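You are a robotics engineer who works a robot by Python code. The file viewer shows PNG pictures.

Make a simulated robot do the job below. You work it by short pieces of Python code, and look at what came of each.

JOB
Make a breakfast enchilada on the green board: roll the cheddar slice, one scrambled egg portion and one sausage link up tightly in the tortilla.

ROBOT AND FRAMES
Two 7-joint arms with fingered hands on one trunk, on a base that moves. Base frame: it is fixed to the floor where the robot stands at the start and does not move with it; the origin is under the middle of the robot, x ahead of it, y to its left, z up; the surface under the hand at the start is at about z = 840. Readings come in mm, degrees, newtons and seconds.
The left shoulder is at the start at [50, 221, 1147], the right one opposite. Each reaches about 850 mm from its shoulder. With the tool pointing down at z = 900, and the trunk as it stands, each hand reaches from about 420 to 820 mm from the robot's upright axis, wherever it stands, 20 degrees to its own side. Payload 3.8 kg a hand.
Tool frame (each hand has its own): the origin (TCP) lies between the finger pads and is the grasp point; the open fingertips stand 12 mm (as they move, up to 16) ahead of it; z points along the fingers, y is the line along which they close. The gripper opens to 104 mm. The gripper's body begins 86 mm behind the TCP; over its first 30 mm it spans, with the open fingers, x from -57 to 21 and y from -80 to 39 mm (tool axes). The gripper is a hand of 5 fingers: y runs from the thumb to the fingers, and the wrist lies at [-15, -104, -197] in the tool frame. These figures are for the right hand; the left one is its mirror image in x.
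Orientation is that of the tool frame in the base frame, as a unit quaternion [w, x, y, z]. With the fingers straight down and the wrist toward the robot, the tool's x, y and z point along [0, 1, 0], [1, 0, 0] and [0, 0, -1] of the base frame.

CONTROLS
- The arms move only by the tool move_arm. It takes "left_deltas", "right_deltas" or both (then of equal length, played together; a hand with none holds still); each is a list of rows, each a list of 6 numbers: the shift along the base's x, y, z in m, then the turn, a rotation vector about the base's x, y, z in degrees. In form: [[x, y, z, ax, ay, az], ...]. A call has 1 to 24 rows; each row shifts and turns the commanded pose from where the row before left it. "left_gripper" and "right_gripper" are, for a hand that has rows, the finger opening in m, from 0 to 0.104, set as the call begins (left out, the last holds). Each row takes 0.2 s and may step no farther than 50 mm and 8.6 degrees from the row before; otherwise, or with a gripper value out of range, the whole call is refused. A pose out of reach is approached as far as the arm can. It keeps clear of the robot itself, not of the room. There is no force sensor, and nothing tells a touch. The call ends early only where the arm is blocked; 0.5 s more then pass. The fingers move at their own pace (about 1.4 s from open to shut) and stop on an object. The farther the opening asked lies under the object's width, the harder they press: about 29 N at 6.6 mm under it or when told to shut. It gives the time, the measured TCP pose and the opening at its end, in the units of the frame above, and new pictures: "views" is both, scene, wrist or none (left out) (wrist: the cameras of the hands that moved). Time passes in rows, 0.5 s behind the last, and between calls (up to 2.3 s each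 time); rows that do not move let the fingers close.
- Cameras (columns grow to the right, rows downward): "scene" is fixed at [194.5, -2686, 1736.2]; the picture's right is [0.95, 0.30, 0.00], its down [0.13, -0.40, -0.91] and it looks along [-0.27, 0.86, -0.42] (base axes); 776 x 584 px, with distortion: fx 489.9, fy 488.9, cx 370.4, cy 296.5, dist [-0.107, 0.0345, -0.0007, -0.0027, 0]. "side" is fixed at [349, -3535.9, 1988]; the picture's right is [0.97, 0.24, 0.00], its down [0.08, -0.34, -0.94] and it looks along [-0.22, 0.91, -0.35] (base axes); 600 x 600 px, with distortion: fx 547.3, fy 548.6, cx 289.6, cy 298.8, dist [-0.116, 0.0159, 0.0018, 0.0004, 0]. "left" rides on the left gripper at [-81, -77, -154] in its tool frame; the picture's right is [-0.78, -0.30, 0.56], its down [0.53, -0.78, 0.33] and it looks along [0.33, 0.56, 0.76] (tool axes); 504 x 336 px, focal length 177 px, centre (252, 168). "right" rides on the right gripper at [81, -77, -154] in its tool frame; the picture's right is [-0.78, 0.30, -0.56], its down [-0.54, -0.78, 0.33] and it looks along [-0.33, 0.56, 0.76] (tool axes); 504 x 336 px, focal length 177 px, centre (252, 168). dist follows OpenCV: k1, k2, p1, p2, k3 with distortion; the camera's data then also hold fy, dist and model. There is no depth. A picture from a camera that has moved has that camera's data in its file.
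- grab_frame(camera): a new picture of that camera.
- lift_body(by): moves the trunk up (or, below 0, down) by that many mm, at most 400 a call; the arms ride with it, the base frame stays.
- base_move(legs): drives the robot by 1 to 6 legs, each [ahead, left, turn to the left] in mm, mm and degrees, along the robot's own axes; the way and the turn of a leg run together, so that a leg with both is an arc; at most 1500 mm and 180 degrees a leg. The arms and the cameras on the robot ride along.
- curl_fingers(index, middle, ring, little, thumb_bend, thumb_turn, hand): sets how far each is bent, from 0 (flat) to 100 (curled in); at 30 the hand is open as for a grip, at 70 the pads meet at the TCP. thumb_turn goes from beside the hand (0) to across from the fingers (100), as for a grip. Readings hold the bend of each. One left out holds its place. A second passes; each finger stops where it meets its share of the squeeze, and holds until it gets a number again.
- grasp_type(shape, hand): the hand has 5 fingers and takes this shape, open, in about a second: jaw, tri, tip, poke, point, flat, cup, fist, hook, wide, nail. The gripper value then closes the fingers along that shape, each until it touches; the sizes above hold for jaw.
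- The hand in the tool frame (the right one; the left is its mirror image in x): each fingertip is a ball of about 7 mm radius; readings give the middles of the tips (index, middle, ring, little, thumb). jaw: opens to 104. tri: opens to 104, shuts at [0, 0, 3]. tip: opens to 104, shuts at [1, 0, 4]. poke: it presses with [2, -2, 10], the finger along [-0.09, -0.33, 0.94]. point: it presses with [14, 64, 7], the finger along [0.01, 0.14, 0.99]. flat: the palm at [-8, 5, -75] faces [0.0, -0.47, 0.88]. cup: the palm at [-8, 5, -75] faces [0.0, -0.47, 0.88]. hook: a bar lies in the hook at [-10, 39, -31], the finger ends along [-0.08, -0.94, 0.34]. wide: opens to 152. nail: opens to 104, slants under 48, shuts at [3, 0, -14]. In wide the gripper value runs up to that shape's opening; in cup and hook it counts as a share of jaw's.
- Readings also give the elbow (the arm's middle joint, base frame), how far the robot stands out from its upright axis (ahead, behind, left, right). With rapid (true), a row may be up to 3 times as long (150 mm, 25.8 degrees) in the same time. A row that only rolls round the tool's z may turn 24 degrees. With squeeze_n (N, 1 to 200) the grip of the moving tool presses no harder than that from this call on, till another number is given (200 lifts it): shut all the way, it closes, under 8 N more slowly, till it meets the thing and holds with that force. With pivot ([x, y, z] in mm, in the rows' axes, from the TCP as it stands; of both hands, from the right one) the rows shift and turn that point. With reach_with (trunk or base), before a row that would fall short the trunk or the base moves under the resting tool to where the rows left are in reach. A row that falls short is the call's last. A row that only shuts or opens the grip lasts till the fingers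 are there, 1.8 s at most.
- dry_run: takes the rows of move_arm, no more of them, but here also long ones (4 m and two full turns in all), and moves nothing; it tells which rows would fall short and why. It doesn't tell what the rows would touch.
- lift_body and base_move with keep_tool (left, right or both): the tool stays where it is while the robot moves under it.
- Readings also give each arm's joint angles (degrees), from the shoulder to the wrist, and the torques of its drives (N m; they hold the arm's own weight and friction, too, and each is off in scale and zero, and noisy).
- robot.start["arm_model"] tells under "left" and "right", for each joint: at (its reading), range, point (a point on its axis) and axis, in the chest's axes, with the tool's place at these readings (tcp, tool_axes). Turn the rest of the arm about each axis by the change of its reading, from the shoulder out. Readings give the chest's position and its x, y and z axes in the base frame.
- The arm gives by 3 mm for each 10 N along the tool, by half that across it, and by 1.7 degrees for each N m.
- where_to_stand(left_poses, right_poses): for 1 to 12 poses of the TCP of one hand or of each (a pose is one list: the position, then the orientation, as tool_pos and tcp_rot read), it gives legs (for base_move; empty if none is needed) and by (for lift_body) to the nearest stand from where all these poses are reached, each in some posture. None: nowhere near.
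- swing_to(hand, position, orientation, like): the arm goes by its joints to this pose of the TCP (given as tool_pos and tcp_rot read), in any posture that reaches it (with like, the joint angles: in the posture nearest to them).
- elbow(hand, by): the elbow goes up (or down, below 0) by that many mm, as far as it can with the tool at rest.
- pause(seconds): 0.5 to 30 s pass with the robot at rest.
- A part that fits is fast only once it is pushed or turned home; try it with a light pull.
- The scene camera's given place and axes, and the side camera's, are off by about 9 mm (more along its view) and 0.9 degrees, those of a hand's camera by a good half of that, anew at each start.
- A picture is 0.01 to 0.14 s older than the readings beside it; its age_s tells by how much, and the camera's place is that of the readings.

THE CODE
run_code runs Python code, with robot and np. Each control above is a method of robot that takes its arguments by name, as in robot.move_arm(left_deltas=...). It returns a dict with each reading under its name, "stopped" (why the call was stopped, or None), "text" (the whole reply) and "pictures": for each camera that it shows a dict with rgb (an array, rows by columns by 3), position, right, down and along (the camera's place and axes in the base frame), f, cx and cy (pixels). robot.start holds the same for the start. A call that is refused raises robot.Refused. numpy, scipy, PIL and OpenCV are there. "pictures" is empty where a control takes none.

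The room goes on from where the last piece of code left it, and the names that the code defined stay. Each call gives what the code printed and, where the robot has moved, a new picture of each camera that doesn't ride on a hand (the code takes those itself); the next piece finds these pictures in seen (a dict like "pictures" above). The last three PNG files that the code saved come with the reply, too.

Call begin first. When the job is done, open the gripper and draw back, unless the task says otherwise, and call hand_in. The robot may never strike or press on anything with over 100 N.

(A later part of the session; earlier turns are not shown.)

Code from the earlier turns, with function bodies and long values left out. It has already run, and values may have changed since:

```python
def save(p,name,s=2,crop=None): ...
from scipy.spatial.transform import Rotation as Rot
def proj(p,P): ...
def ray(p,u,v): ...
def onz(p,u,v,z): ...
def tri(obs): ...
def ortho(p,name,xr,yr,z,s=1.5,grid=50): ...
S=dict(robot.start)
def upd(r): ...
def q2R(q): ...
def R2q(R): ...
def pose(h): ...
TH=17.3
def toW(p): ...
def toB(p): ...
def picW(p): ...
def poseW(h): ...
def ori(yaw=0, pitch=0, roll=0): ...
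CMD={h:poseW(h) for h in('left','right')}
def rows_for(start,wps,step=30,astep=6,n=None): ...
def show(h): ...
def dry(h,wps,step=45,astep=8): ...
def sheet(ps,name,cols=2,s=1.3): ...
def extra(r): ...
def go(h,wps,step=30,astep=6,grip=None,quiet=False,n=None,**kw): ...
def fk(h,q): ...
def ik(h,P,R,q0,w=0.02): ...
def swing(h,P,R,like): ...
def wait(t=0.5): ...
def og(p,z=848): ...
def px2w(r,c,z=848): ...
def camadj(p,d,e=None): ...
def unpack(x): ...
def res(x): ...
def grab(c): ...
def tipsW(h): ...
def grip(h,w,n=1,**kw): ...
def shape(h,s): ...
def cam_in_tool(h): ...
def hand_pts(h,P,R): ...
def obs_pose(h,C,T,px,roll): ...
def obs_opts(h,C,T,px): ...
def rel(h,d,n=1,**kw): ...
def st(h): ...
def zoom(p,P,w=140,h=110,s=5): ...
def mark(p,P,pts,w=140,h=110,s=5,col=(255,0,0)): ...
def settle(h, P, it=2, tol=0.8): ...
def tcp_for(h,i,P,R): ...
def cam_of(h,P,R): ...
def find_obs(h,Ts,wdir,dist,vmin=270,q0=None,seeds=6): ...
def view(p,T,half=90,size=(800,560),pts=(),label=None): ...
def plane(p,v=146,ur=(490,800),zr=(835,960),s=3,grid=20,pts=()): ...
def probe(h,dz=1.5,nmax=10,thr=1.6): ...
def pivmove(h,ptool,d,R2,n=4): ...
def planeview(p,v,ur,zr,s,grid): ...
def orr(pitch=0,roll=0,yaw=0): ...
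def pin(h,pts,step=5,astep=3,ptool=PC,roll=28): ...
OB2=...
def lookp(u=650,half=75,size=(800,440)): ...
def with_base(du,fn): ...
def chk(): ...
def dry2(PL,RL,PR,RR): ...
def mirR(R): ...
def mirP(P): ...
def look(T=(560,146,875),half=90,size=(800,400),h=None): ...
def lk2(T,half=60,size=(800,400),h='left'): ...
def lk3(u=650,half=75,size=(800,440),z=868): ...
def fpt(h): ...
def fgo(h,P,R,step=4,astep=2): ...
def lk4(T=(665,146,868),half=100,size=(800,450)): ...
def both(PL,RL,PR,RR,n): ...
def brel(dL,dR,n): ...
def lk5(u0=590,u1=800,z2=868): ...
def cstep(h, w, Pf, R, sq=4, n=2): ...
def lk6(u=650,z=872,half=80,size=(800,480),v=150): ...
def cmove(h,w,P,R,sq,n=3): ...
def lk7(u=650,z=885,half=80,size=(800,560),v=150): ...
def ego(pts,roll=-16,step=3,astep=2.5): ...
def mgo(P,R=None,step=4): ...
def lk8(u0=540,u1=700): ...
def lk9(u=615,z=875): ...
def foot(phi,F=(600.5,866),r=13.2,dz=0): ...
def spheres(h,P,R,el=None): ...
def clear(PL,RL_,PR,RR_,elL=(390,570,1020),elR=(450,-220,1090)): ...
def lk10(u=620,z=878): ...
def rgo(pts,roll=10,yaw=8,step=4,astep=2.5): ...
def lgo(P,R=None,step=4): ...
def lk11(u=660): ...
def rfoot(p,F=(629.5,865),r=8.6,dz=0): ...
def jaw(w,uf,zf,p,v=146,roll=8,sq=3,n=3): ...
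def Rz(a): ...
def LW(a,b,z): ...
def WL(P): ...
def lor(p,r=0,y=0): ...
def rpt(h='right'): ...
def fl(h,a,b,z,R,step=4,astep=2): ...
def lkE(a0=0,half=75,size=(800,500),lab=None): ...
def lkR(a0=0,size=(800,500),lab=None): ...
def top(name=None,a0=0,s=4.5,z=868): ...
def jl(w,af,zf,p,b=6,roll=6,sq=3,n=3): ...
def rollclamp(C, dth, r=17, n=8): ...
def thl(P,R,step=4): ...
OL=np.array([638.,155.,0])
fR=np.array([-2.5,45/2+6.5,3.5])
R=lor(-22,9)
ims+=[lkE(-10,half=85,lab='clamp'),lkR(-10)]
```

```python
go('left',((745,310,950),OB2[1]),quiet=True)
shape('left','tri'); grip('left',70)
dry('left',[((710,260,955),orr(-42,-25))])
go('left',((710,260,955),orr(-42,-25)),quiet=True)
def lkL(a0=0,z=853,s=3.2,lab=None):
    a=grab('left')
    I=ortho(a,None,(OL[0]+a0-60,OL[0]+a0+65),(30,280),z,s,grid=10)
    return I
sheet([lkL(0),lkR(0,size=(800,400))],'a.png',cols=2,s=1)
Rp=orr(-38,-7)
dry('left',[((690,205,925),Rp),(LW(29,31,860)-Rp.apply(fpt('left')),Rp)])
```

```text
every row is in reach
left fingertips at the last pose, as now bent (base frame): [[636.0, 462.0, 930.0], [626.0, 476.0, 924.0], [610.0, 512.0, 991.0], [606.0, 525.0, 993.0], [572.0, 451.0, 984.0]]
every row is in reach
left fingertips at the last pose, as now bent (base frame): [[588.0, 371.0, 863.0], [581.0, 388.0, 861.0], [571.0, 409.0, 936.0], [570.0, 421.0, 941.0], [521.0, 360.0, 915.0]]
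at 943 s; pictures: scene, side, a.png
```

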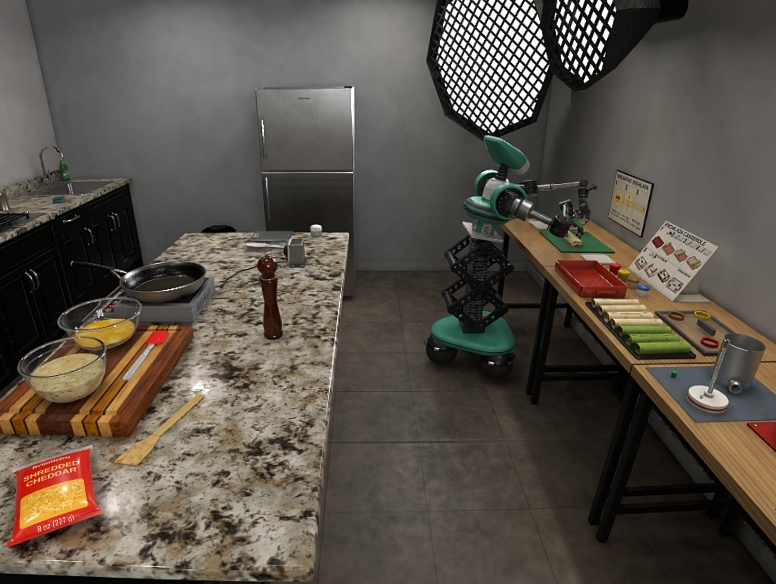

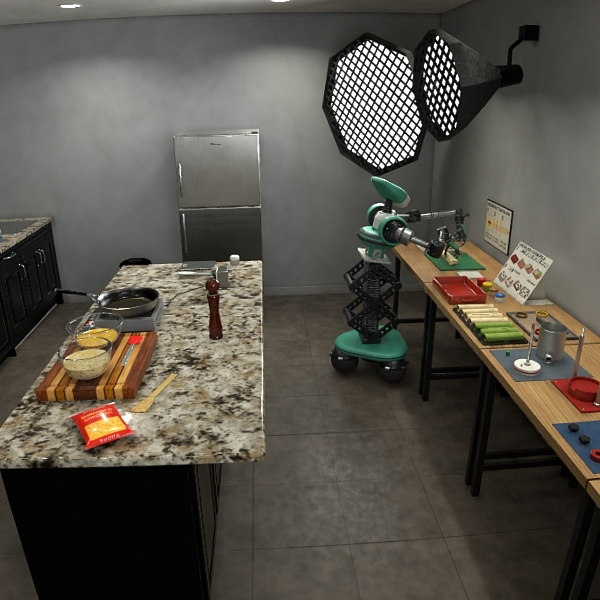

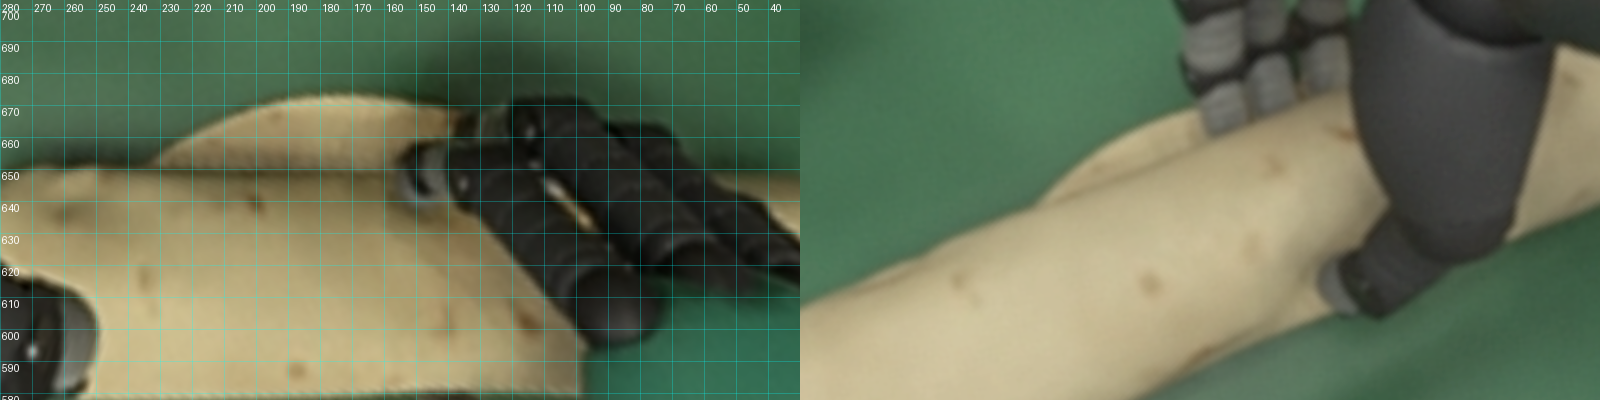

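```python
go('left',((690,208,928),Rp),quiet=True)
fl('left',38,34,895,Rp,step=10)
fl('left',31,32,876,Rp,step=5)
fl('left',29,31,866,Rp,step=3)
fl('left',29,31,862,Rp,step=2)
ims=[lkL(0),lkR(0,size=(800,400))]
fl('left',29,31,859.5,Rp,step=2)
ims+=[lkL(0),lkR(0,size=(800,400))]
rpt()
sheet(ims,'a.png',cols=2,s=1)
```

```text
left tips L [[44.0, 29.2, 897.5], [42.9, 46.8, 895.8], [39.2, 70.0, 970.3], [-22.4, 38.2, 949.3]] w 70.7 tq [16.28, -0.21, 6.23, 0.63, 0.34, 0.07, 0.05]
left tips L [[36.0, 25.2, 879.8], [35.0, 42.7, 878.0], [31.1, 66.0, 952.6], [-30.5, 34.3, 931.5]] w 70.7 tq [16.26, 0.86, 6.59, 1.18, 0.25, 0.12, 0.13]
left tips L [[32.3, 25.6, 867.2], [31.3, 43.1, 865.4], [27.5, 66.4, 940.0], [-34.1, 34.7, 918.9]] w 70.7 tq [15.78, -0.16, 6.18, 1.13, 0.22, 0.19, 0.07]
left tips L [[33.7, 24.6, 864.5], [32.7, 42.1, 862.7], [28.9, 65.4, 937.2], [-32.7, 33.8, 916.2]] w 70.7 tq [15.52, -0.2, 6.0, 1.09, 0.16, 0.09, 0.13]
left tips L [[33.3, 24.8, 862.6], [32.3, 42.4, 860.8], [28.6, 65.6, 935.3], [-33.1, 34.0, 914.3]] w 70.7 tq [15.71, 0.35, 5.88, 1.24, 0.2, 0.16, 0.1]
right tips L [[20.0, 1.7, 872.3], [19.3, -14.7, 869.3], [18.4, -32.1, 870.8], [-38.1, -3.7, 879.4]] w 42.6 tq [12.76, 0.0, 7.07, 0.58, -0.46, 0.1, -0.19]
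at 950 s; pictures: scene, side, a.png
```

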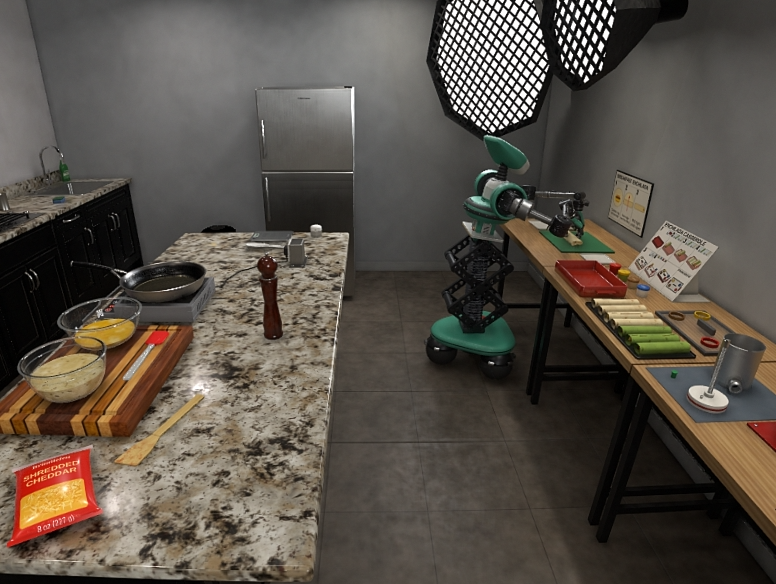

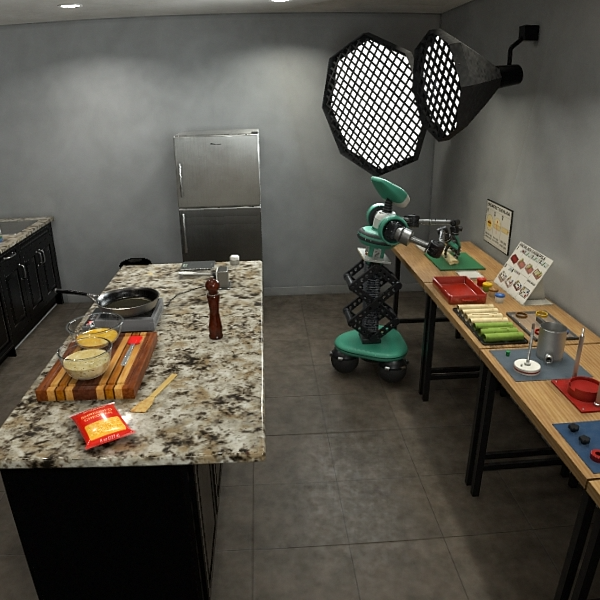

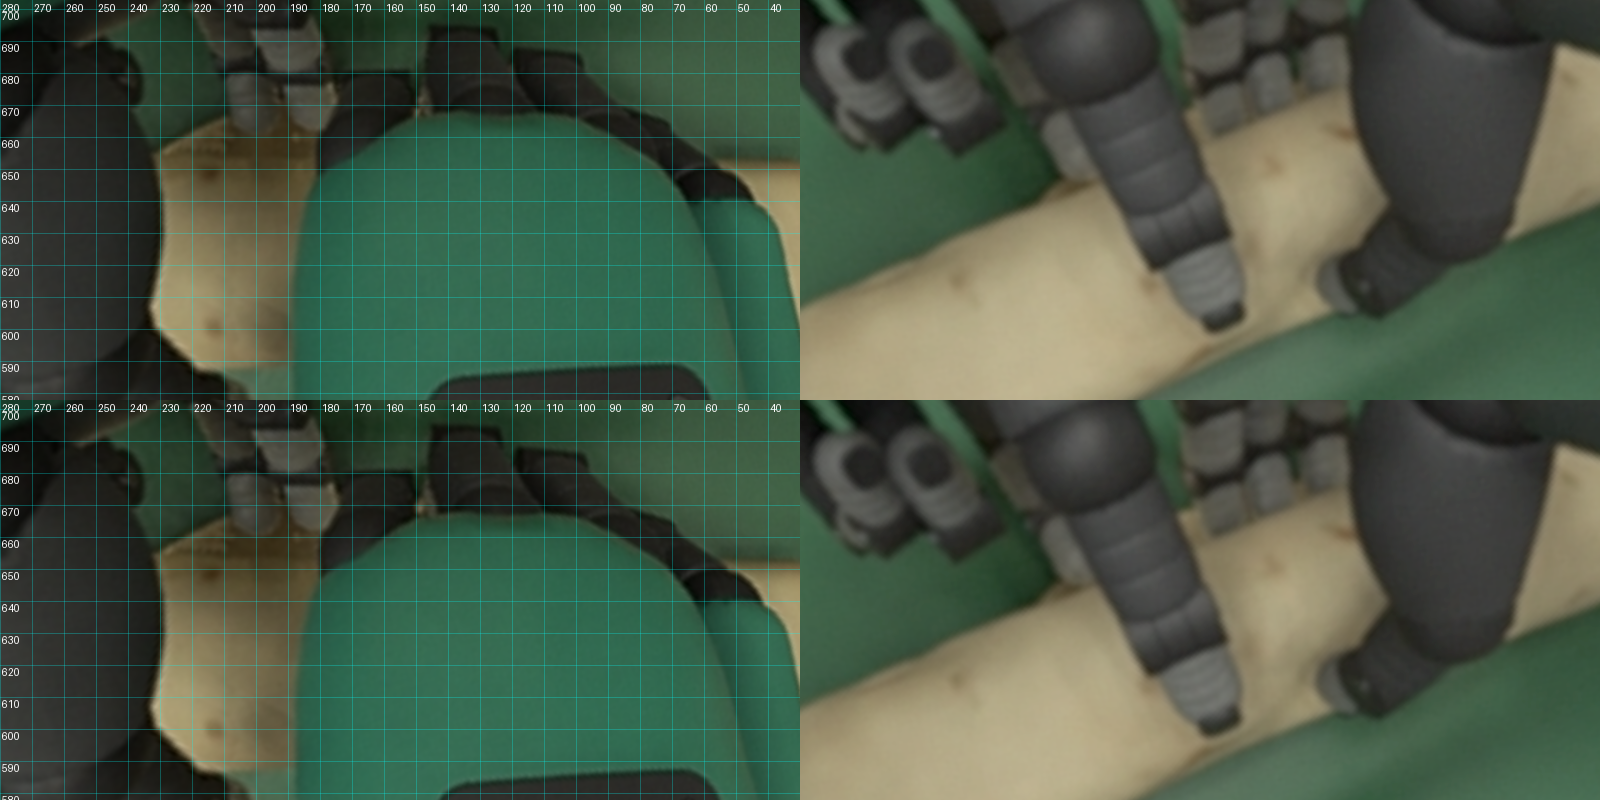

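```python
fl('left',26,30,861,Rp,step=2)
fl('left',23,29,860,Rp,step=2)
for z in (857.5,855.5):
    fl('left',23,29,z,Rp,step=2)
rpt()
sheet([lkL(0),lkR(0,size=(800,400))],'a.png',cols=2,s=1)
```

```text
left tips L [[30.6, 23.3, 863.7], [29.6, 40.9, 861.9], [25.8, 64.2, 936.4], [-35.9, 32.6, 915.4]] w 70.7 tq [15.45, 0.24, 6.77, 1.17, 0.29, 0.05, 0.09]
left tips L [[26.0, 21.2, 861.7], [25.0, 38.8, 859.9], [21.3, 62.1, 934.5], [-40.4, 30.4, 913.6]] w 70.7 tq [15.85, 0.46, 6.35, 1.01, 0.21, 0.08, 0.14]
left tips L [[27.9, 21.7, 862.2], [25.9, 38.5, 861.4], [23.1, 62.6, 934.9], [-38.6, 31.1, 913.9]] w 70.3 tq [14.61, 0.1, 5.74, 1.42, 0.18, 0.19, 0.09]
left tips L [[29.2, 22.2, 860.8], [27.2, 39.3, 860.5], [24.2, 63.1, 933.5], [-37.4, 31.5, 912.3]] w 69.6 tq [13.42, 0.07, 4.6, 0.19, -0.03, -0.1, 0.09]
right tips L [[19.8, 1.7, 872.3], [19.2, -14.8, 869.4], [18.3, -32.1, 870.8], [-38.2, -3.8, 879.4]] w 42.5 tq [12.53, -0.04, 7.23, 0.65, -0.39, 0.01, -0.2]
at 953 s; pictures: scene, side, a.png
```

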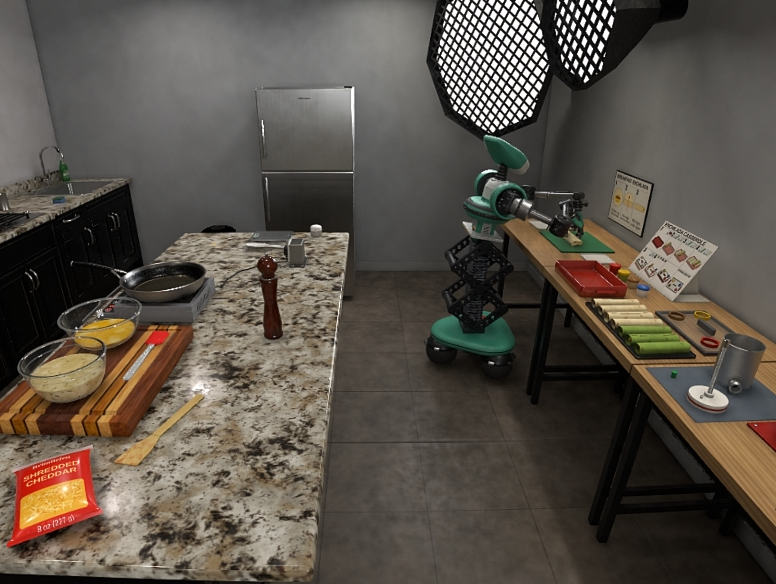

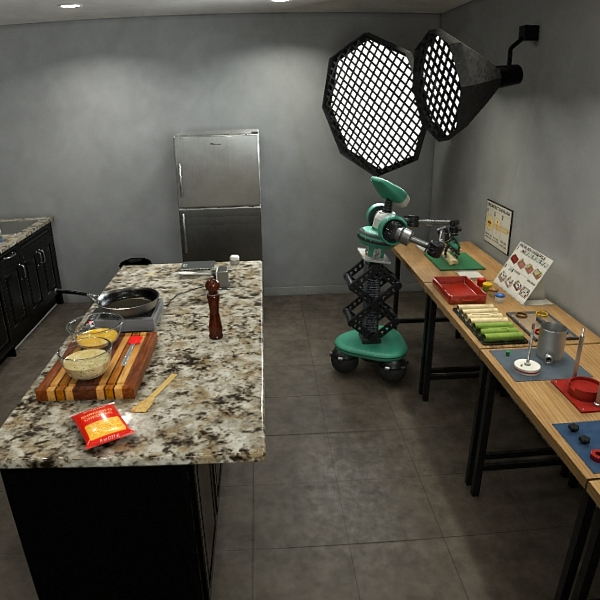

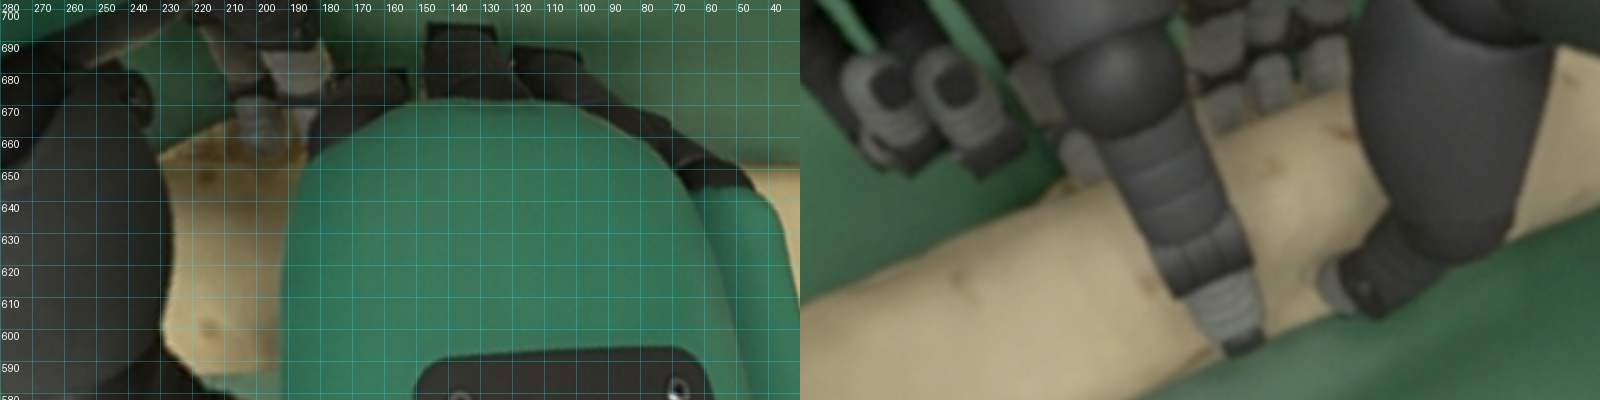

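```python
fl('left',23,29,854,Rp,step=2)
ims=[]
for d in ((-5,0,7),(-6,0,1),(-6,0,0)):
    rel('right',d,n=4); rpt('right'); rpt('left')
    ims+=[lkL(0),lkR(-15,size=(800,400))]
sheet(ims,'a.png',cols=2,s=1)
```

```text
left tips L [[28.0, 22.0, 860.3], [26.9, 39.0, 859.6], [23.5, 62.8, 932.6], [-38.1, 31.3, 911.1]] w 69.7 tq [11.0, 1.61, 3.95, 0.44, -0.19, -0.11, 0.12]
right tips L [[13.7, 1.1, 877.6], [14.1, -16.0, 873.6], [12.8, -34.1, 875.6], [-41.3, -4.9, 882.7]] w 40.4 tq [14.51, -0.58, 8.65, 1.18, -0.51, 0.05, -0.22]
left tips L [[28.5, 23.0, 860.3], [25.9, 38.9, 859.9], [22.6, 62.8, 933.4], [-39.0, 31.2, 912.0]] w 70.9 tq [11.16, 1.94, 3.17, -0.28, -0.61, 0.12, 0.09]
right tips L [[8.7, -1.2, 878.8], [8.2, -17.5, 875.4], [7.0, -35.6, 877.4], [-46.5, -5.6, 884.3]] w 40.3 tq [13.42, 0.19, 8.36, 1.78, -0.35, -0.05, -0.21]
left tips L [[28.3, 21.6, 861.1], [25.8, 39.0, 859.9], [22.5, 62.6, 933.5], [-39.1, 31.2, 912.1]] w 69.7 tq [11.44, 0.92, 2.98, -0.5, -0.75, 0.12, 0.06]
right tips L [[3.2, 0.9, 880.4], [2.8, -15.5, 877.0], [1.5, -33.6, 879.0], [-50.1, -4.0, 885.8]] w 39.5 tq [12.88, -0.25, 7.92, 1.44, -0.33, -0.23, -0.22]
left tips L [[28.0, 21.7, 860.8], [26.2, 40.1, 858.4], [22.3, 62.7, 933.2], [-39.4, 31.3, 911.8]] w 70.4 tq [11.44, 1.76, 3.5, -0.61, -0.92, 0.35, 0.13]
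at 957 s; pictures: scene, side, a.png
```

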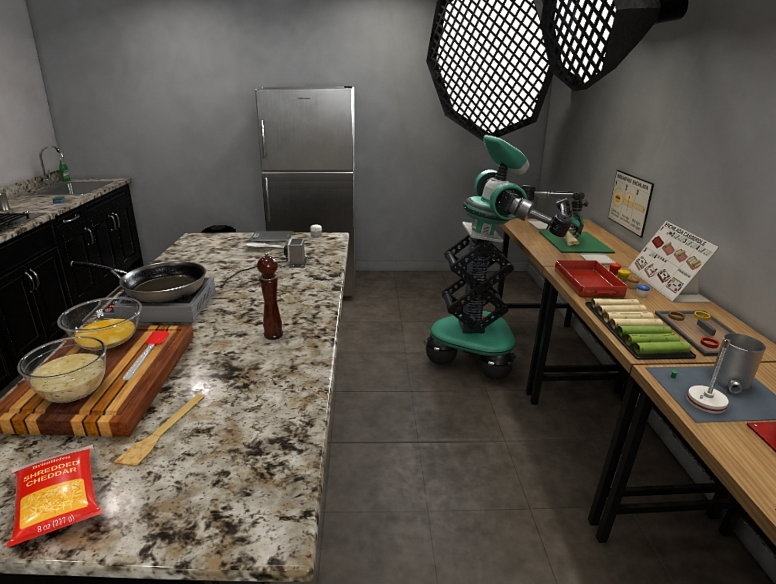

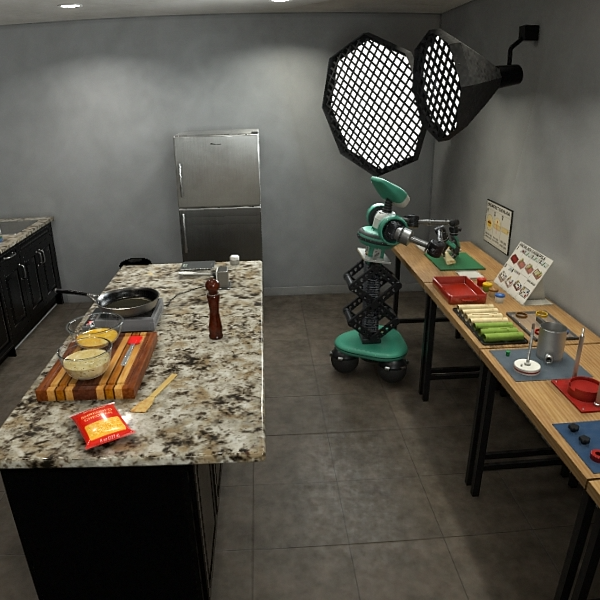

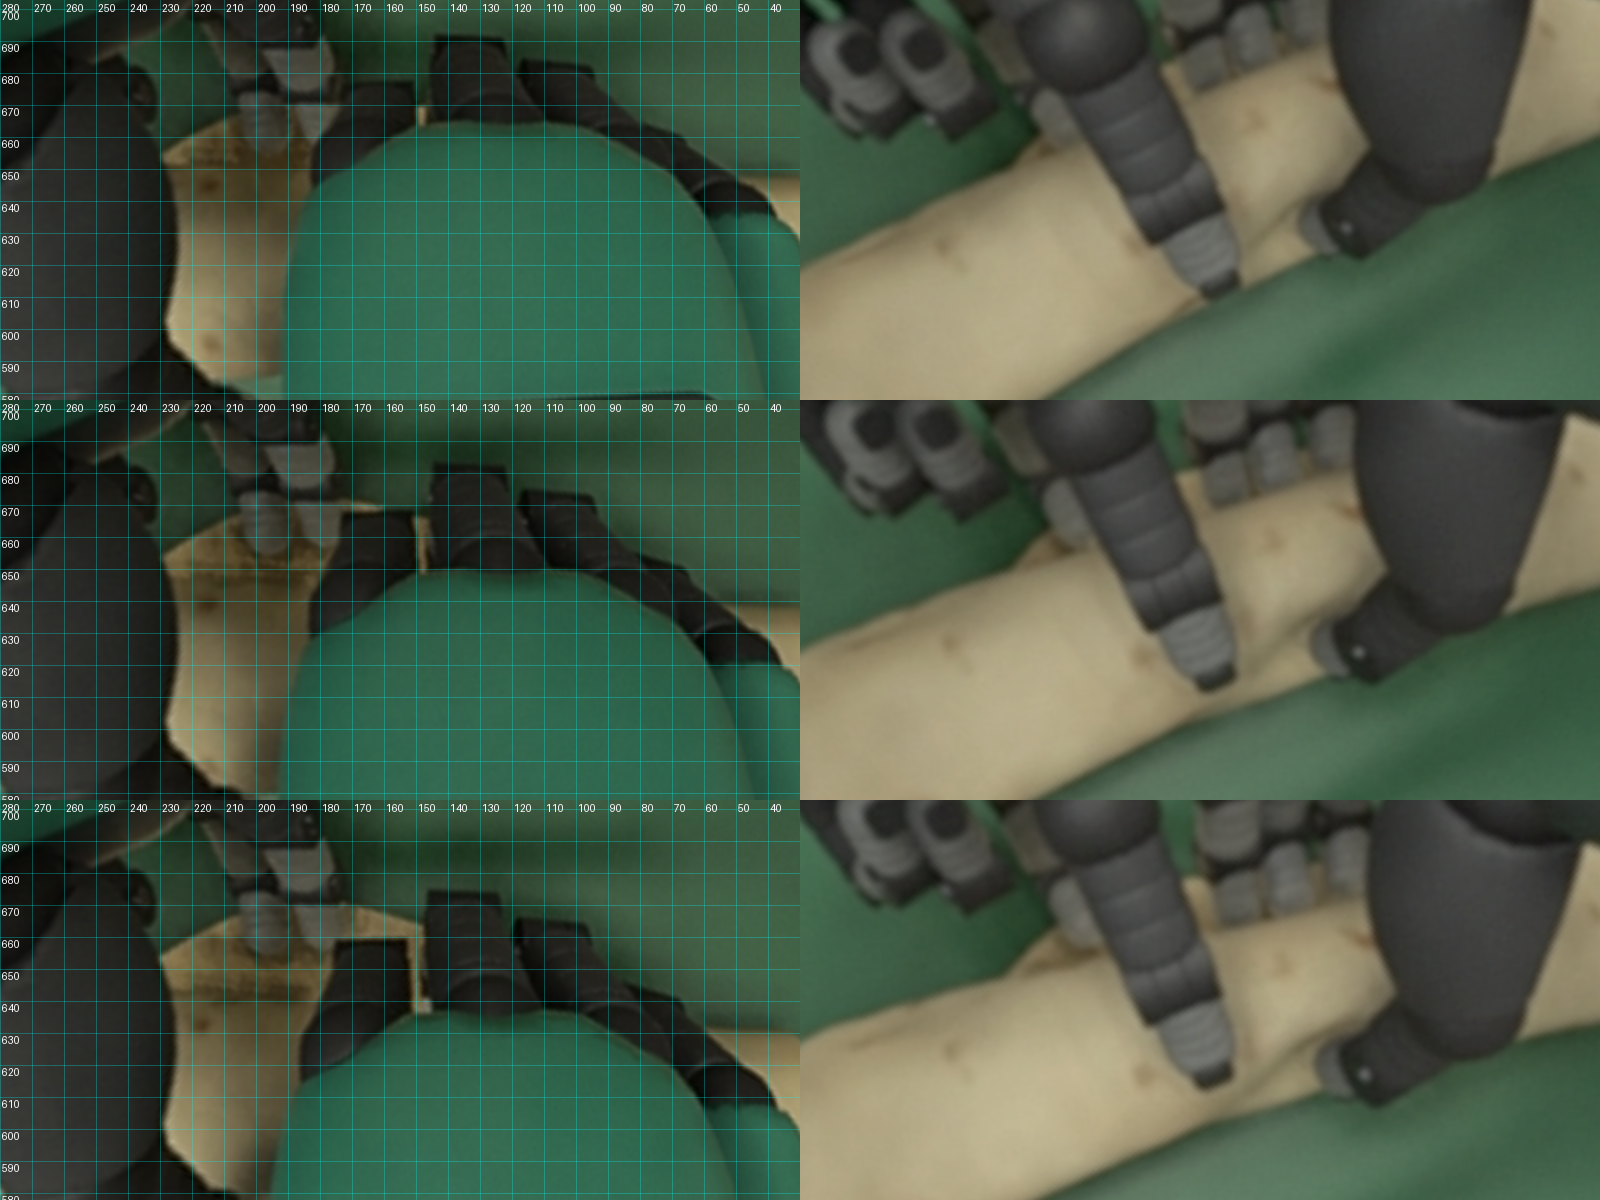

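```python
grip('right',32,n=4,squeeze_n=5); rpt()
ims=[]
for k in range(2):
    P,R=CMD['right']; go('right',(P+np.array([-5,0,0]),Rz(3)*R),n=4,quiet=True); rpt('right'); rpt('left')
    ims+=[lkL(-15),lkR(-25,size=(800,400))]
sheet(ims,'a.png',cols=2,s=1)
```

```text
right tips L [[2.8, 0.9, 880.7], [2.4, -15.4, 877.3], [1.1, -33.5, 879.3], [-49.4, -3.5, 886.0]] w 38.7 tq [13.07, -0.06, 7.65, 1.17, -0.15, -0.22, -0.25]
right tips L [[-1.0, 2.1, 881.1], [-1.2, -14.0, 878.3], [-1.7, -31.4, 879.9], [-52.7, -4.1, 886.7]] w 37.2 tq [11.29, 0.14, 6.72, 2.0, 0.66, -0.25, -0.34]
left tips L [[28.3, 21.7, 861.0], [26.4, 40.2, 858.6], [22.3, 62.7, 933.4], [-39.2, 31.1, 911.9]] w 71.1 tq [10.96, 1.44, 3.26, -0.95, -0.89, 0.47, 0.13]
right tips L [[-7.3, 3.8, 881.1], [-6.7, -12.3, 878.3], [-8.1, -30.4, 879.9], [-58.2, -5.6, 885.6]] w 37.6 tq [10.38, 0.01, 5.73, 2.04, 1.01, -0.36, -0.35]
left tips L [[28.0, 21.3, 861.1], [26.2, 39.8, 858.7], [22.3, 62.5, 933.4], [-39.4, 31.0, 912.1]] w 71.2 tq [10.66, 1.34, 2.85, -0.79, -1.04, 0.43, 0.17]
at 962 s; pictures: scene, side, a.png
```

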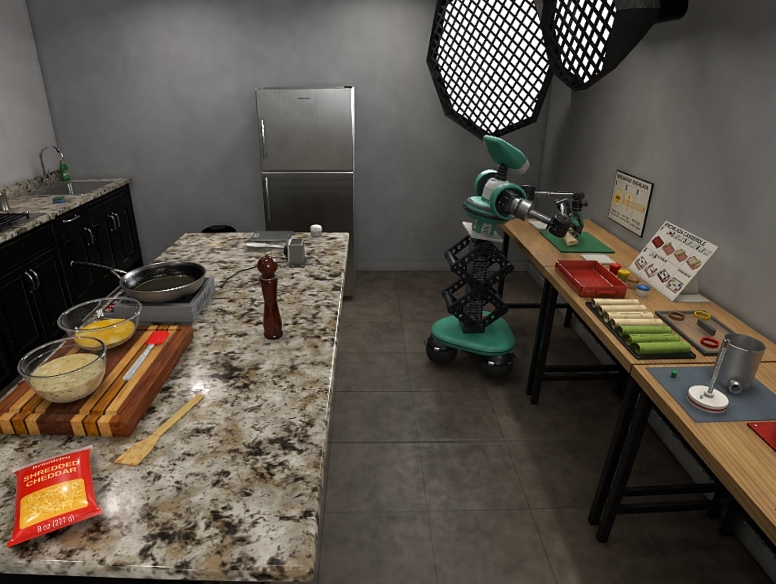

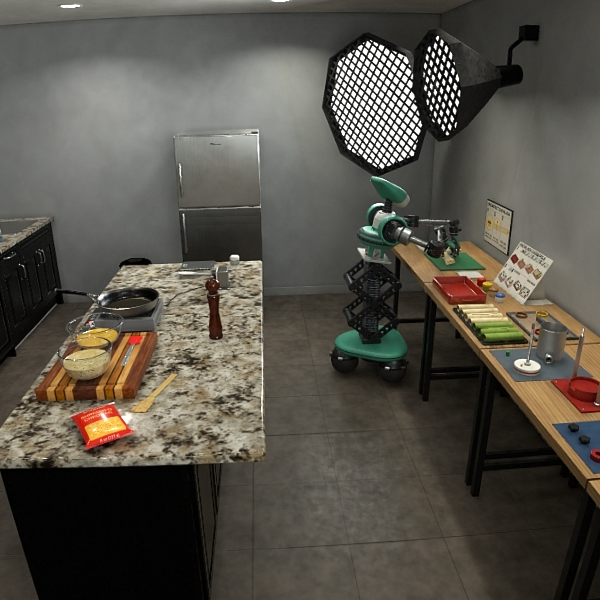

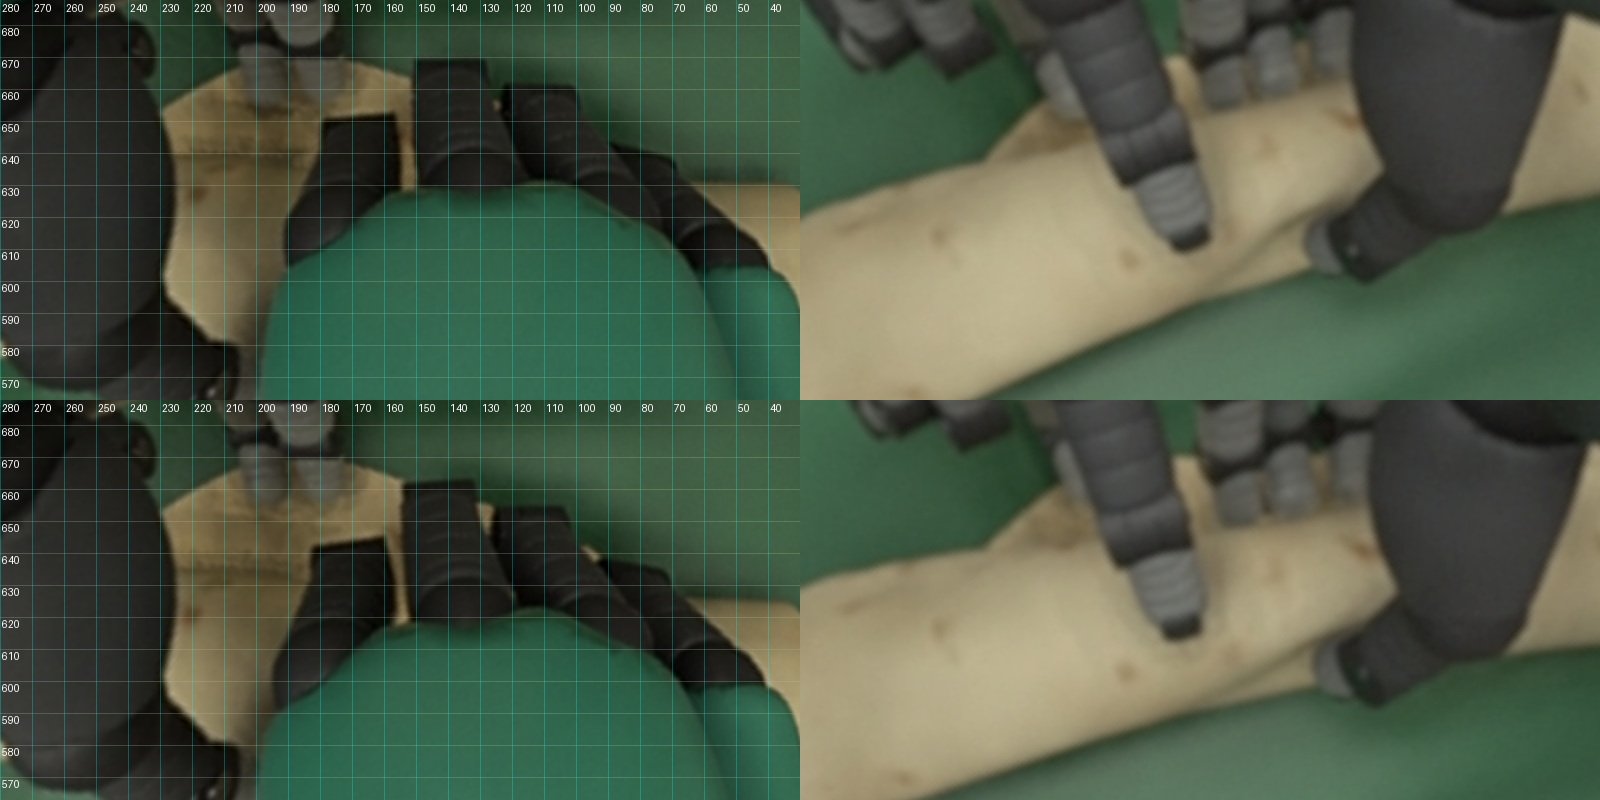

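```python
AM=robot.start['arm_model']; print(str(AM['left'])[:900]); print(S['chest position'],S['chest axes'])
```

```text
{'at': [9.52, 57.09, 51.88, 115.92, 70.08, -110.67, -1.09], 'range': [[-66.0, 170.0], [-23.0, 147.0], [-147.0, 147.0], [2.0, 144.0], [-164.0, 164.0], [-115.0, 115.0], [-172.0, 172.0]], 'point': [[39.7, 151.9, 0.3], [39.7, 220.9, 0.3], [47.6, 294.5, -46.7], [80.8, 478.8, -133.9], [132.6, 508.5, -42.7], [224.0, 512.4, 160.7], [263.0, 512.3, 121.9]], 'axis': [[0.0, -1.0, -0.0001], [0.9862, 0.0, 0.1656], [-0.09, -0.8396, 0.5358], [0.8617, -0.3353, -0.3808], [-0.4098, -0.0175, -0.912], [0.0124, -0.9998, 0.0136], [-0.7087, 0.0009, 0.7055]], 'slides': [False, False, False, False, False, False, False], 'tcp': [355.3, 497.2, -19.8], 'tool_axes': [[0.0011, 1.0, -0.0001], [0.99, -0.0011, 0.1414], [0.1414, -0.0003, -0.99]]}
[65.0, 174.0, 1139.2] [[0.9424, 0.2963, -0.1555], [-0.2999, 0.954, 0.0002], [0.1484, 0.0464, 0.9878]]
at 962 s; pictures: none, as the robot has not moved
```

```python
def jac(h,Pw):
    M=AM[h]; q=np.array(S[h+'_joint angles']); dq=np.radians(q-np.array(M['at']))
    pts=np.array(M['point'],float); ax=np.array(M['axis'],float); tcp=np.array(M['tcp'],float)
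    for i in range(7):
        Q=Rot.from_rotvec(ax[i]*dq[i])
        for j in range(i+1,7): pts[j]=pts[i]+Q.apply(pts[j]-pts[i]); ax[j]=Q.apply(ax[j])
        tcp=pts[i]+Q.apply(tcp-pts[i])
    Cx=np.array(S['chest axes']).T; c=np.array(S['chest position']); W=Rz(-TH if abs(TH)>1 else -np.degrees(TH))
    pts=W.apply(c+pts@Cx.T); ax=W.apply(ax@Cx.T); tcp=W.apply(c+Cx@tcp)
    return np.array([np.cross(ax[i],(Pw-pts[i])/1000) for i in range(7)]),tcp
def force(h,t0,Pw=None,t=None):
    Pw=tipsW(h)[:2].mean(0) if Pw is None else Pw
    J,tcp=jac(h,Pw); d=np.array(S[h+'_joint torques'] if t is None else t)-np.array(t0)
    w=1/np.array([.35,.45,.25,.25,.08,.08,.03])
    F=np.linalg.lstsq(J*w[:,None],d*w,rcond=None)[0]
    return np.round(F,1)   # force that the hand exerts
print(np.round(jac('left',np.zeros(3))[1]),np.round(poseW('left')[0]))
L0=[15.7,0.3,6.3,1.1,0.22,0.12,0.1]
print('left pin only',force('left',L0,t=[11.0,1.61,3.95,0.44,-0.19,-0.11,0.12]))
print('left now',force('left',L0))
print('right now',force('right',[13.2,0.0,8.1,1.1,-0.54,0.19,-0.18],Pw=poseW('right')[0]))
```

```text
[634. 185. 890.] [634. 186. 889.]
left pin only [ 0.4  0.5 -8.1]
left now [  4.3   0.4 -11.8]
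right now [-6.4 -0.7 -3. ]
at 962 s; pictures: none, as the robot has not moved
```

```python
R0t=[13.2,0.0,8.1,1.1,-0.54,0.19,-0.18]
def ff(): print('   F left',force('left',L0),'F right',force('right',R0t,Pw=poseW('right')[0]))
ims=[]
for k in range(2):
    P,R=CMD['right']; Pf=P+R.apply(fpt('right'))
    Rn=Rot.from_euler('y',4,degrees=True)*R
    go('right',(Pf+np.array([1,0,1])-Rn.apply(fpt('right')),Rn),n=4,quiet=True); rpt('right'); ff()
    ims+=[lkL(-15),lkR(-25,size=(800,400))]
sheet(ims,'a.png',cols=2,s=1)
```

```text
right tips L [[-5.8, 4.5, 881.0], [-5.4, -11.6, 878.4], [-7.3, -29.1, 879.6], [-56.2, -4.9, 889.3]] w 37.4 tq [12.45, 0.01, 7.74, 1.74, 0.31, -0.23, -0.26]
   F left [  4.7   0.4 -11.4] F right [-4.3 -1.2  0.8]
right tips L [[-5.1, 3.0, 881.8], [-5.4, -13.3, 878.9], [-7.7, -32.2, 881.2], [-55.7, -6.7, 895.4]] w 37.2 tq [14.19, -0.79, 8.37, 1.33, 0.21, -0.29, -0.26]
   F left [  4.7   0.4 -11.2] F right [-4.2 -1.9  3. ]
at 964 s; pictures: scene, side, a.png
```

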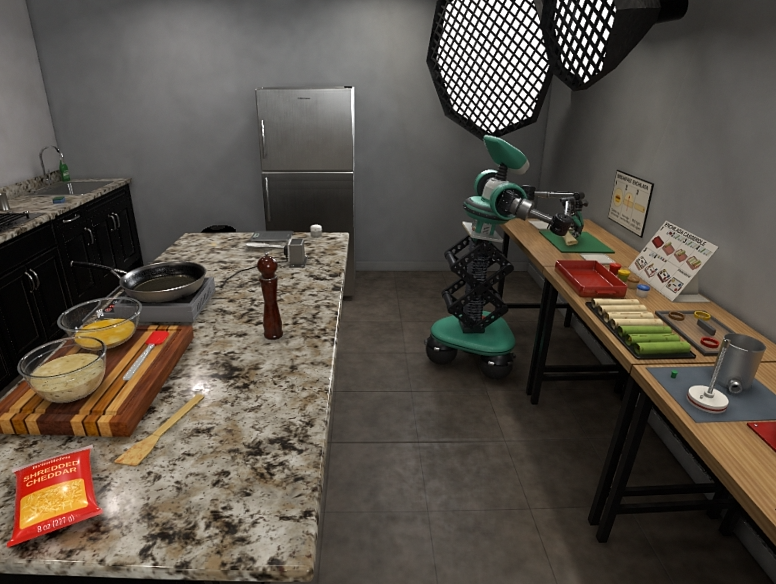

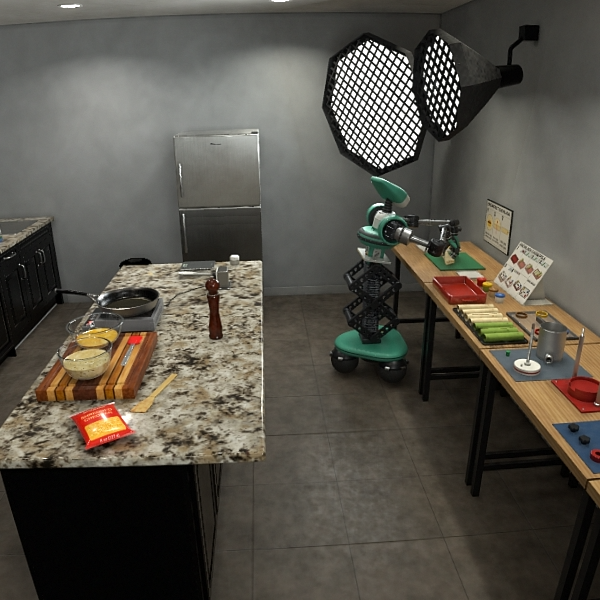

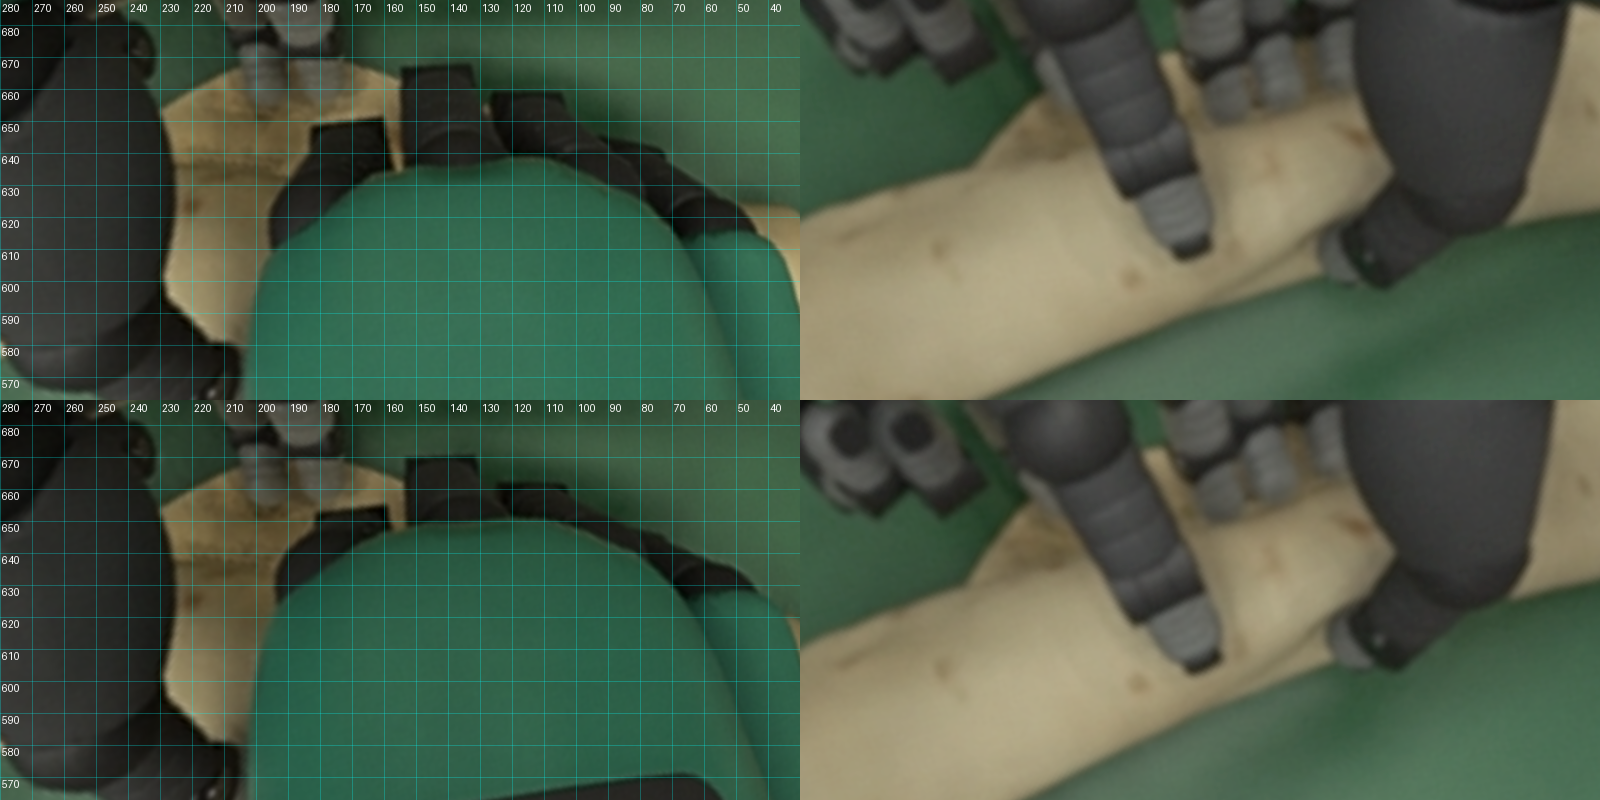

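```python
b=grab('right'); print(np.round(b['position']))
ortho(b,'a.png',(550,690),(0,310),872,4.6,grid=10)
```

```text
[ 564.  202. 1080.]
at 964 s; pictures: a.png
```

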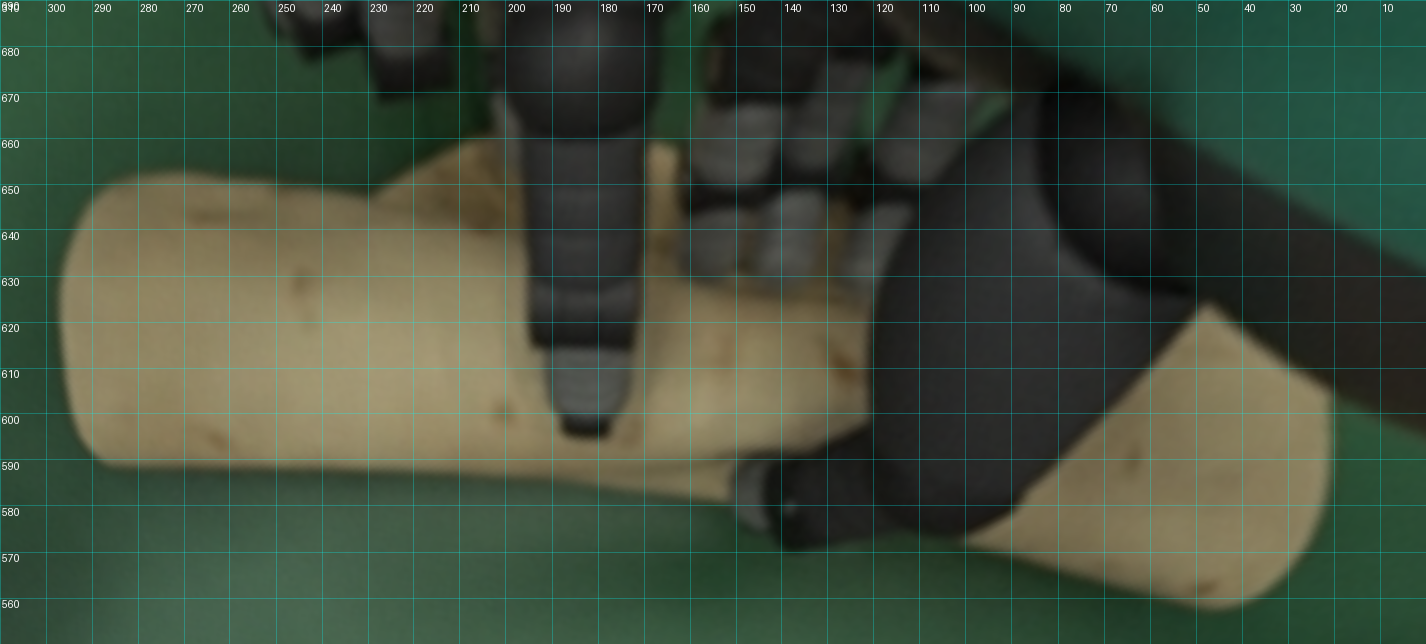

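```python
ims=[]
for k in range(2):
    P,R=CMD['right']; Pf=P+R.apply(fpt('right'))
    Rn=Rot.from_euler('y',7,degrees=True)*R
    print(clear(*CMD['left'],Pf+np.array([4,0,-3.5])-Rn.apply(fpt('right')),Rn))
    go('right',(Pf+np.array([4,0,-3.5])-Rn.apply(fpt('right')),Rn),n=5,quiet=True); rpt('right'); ff()
    ims+=[lkL(-15),lkR(-20,size=(800,400))]
sheet(ims,'a.png',cols=2,s=1)
```

```text
(np.float64(-6.7), 'cam', 'body')
right tips L [[-0.5, 4.0, 879.4], [-1.1, -12.3, 876.5], [-3.9, -30.0, 879.2], [-48.8, -5.8, 897.9]] w 37.6 tq [14.85, -0.86, 8.32, 1.3, 0.33, -0.31, -0.28]
   F left [  4.4   0.4 -11.8] F right [-4.4 -1.7  3.7]
(np.float64(-28.9), 'cam', 'body')
right tips L [[3.2, 3.9, 875.4], [2.3, -12.4, 872.6], [-0.2, -30.2, 875.6], [-42.6, -5.9, 899.5]] w 37.7 tq [14.63, -0.97, 7.16, 1.28, 0.49, -0.53, -0.29]
   F left [  4.5   0.3 -11.7] F right [-5.1 -1.4  2.2]
at 967 s; pictures: scene, side, a.png
```

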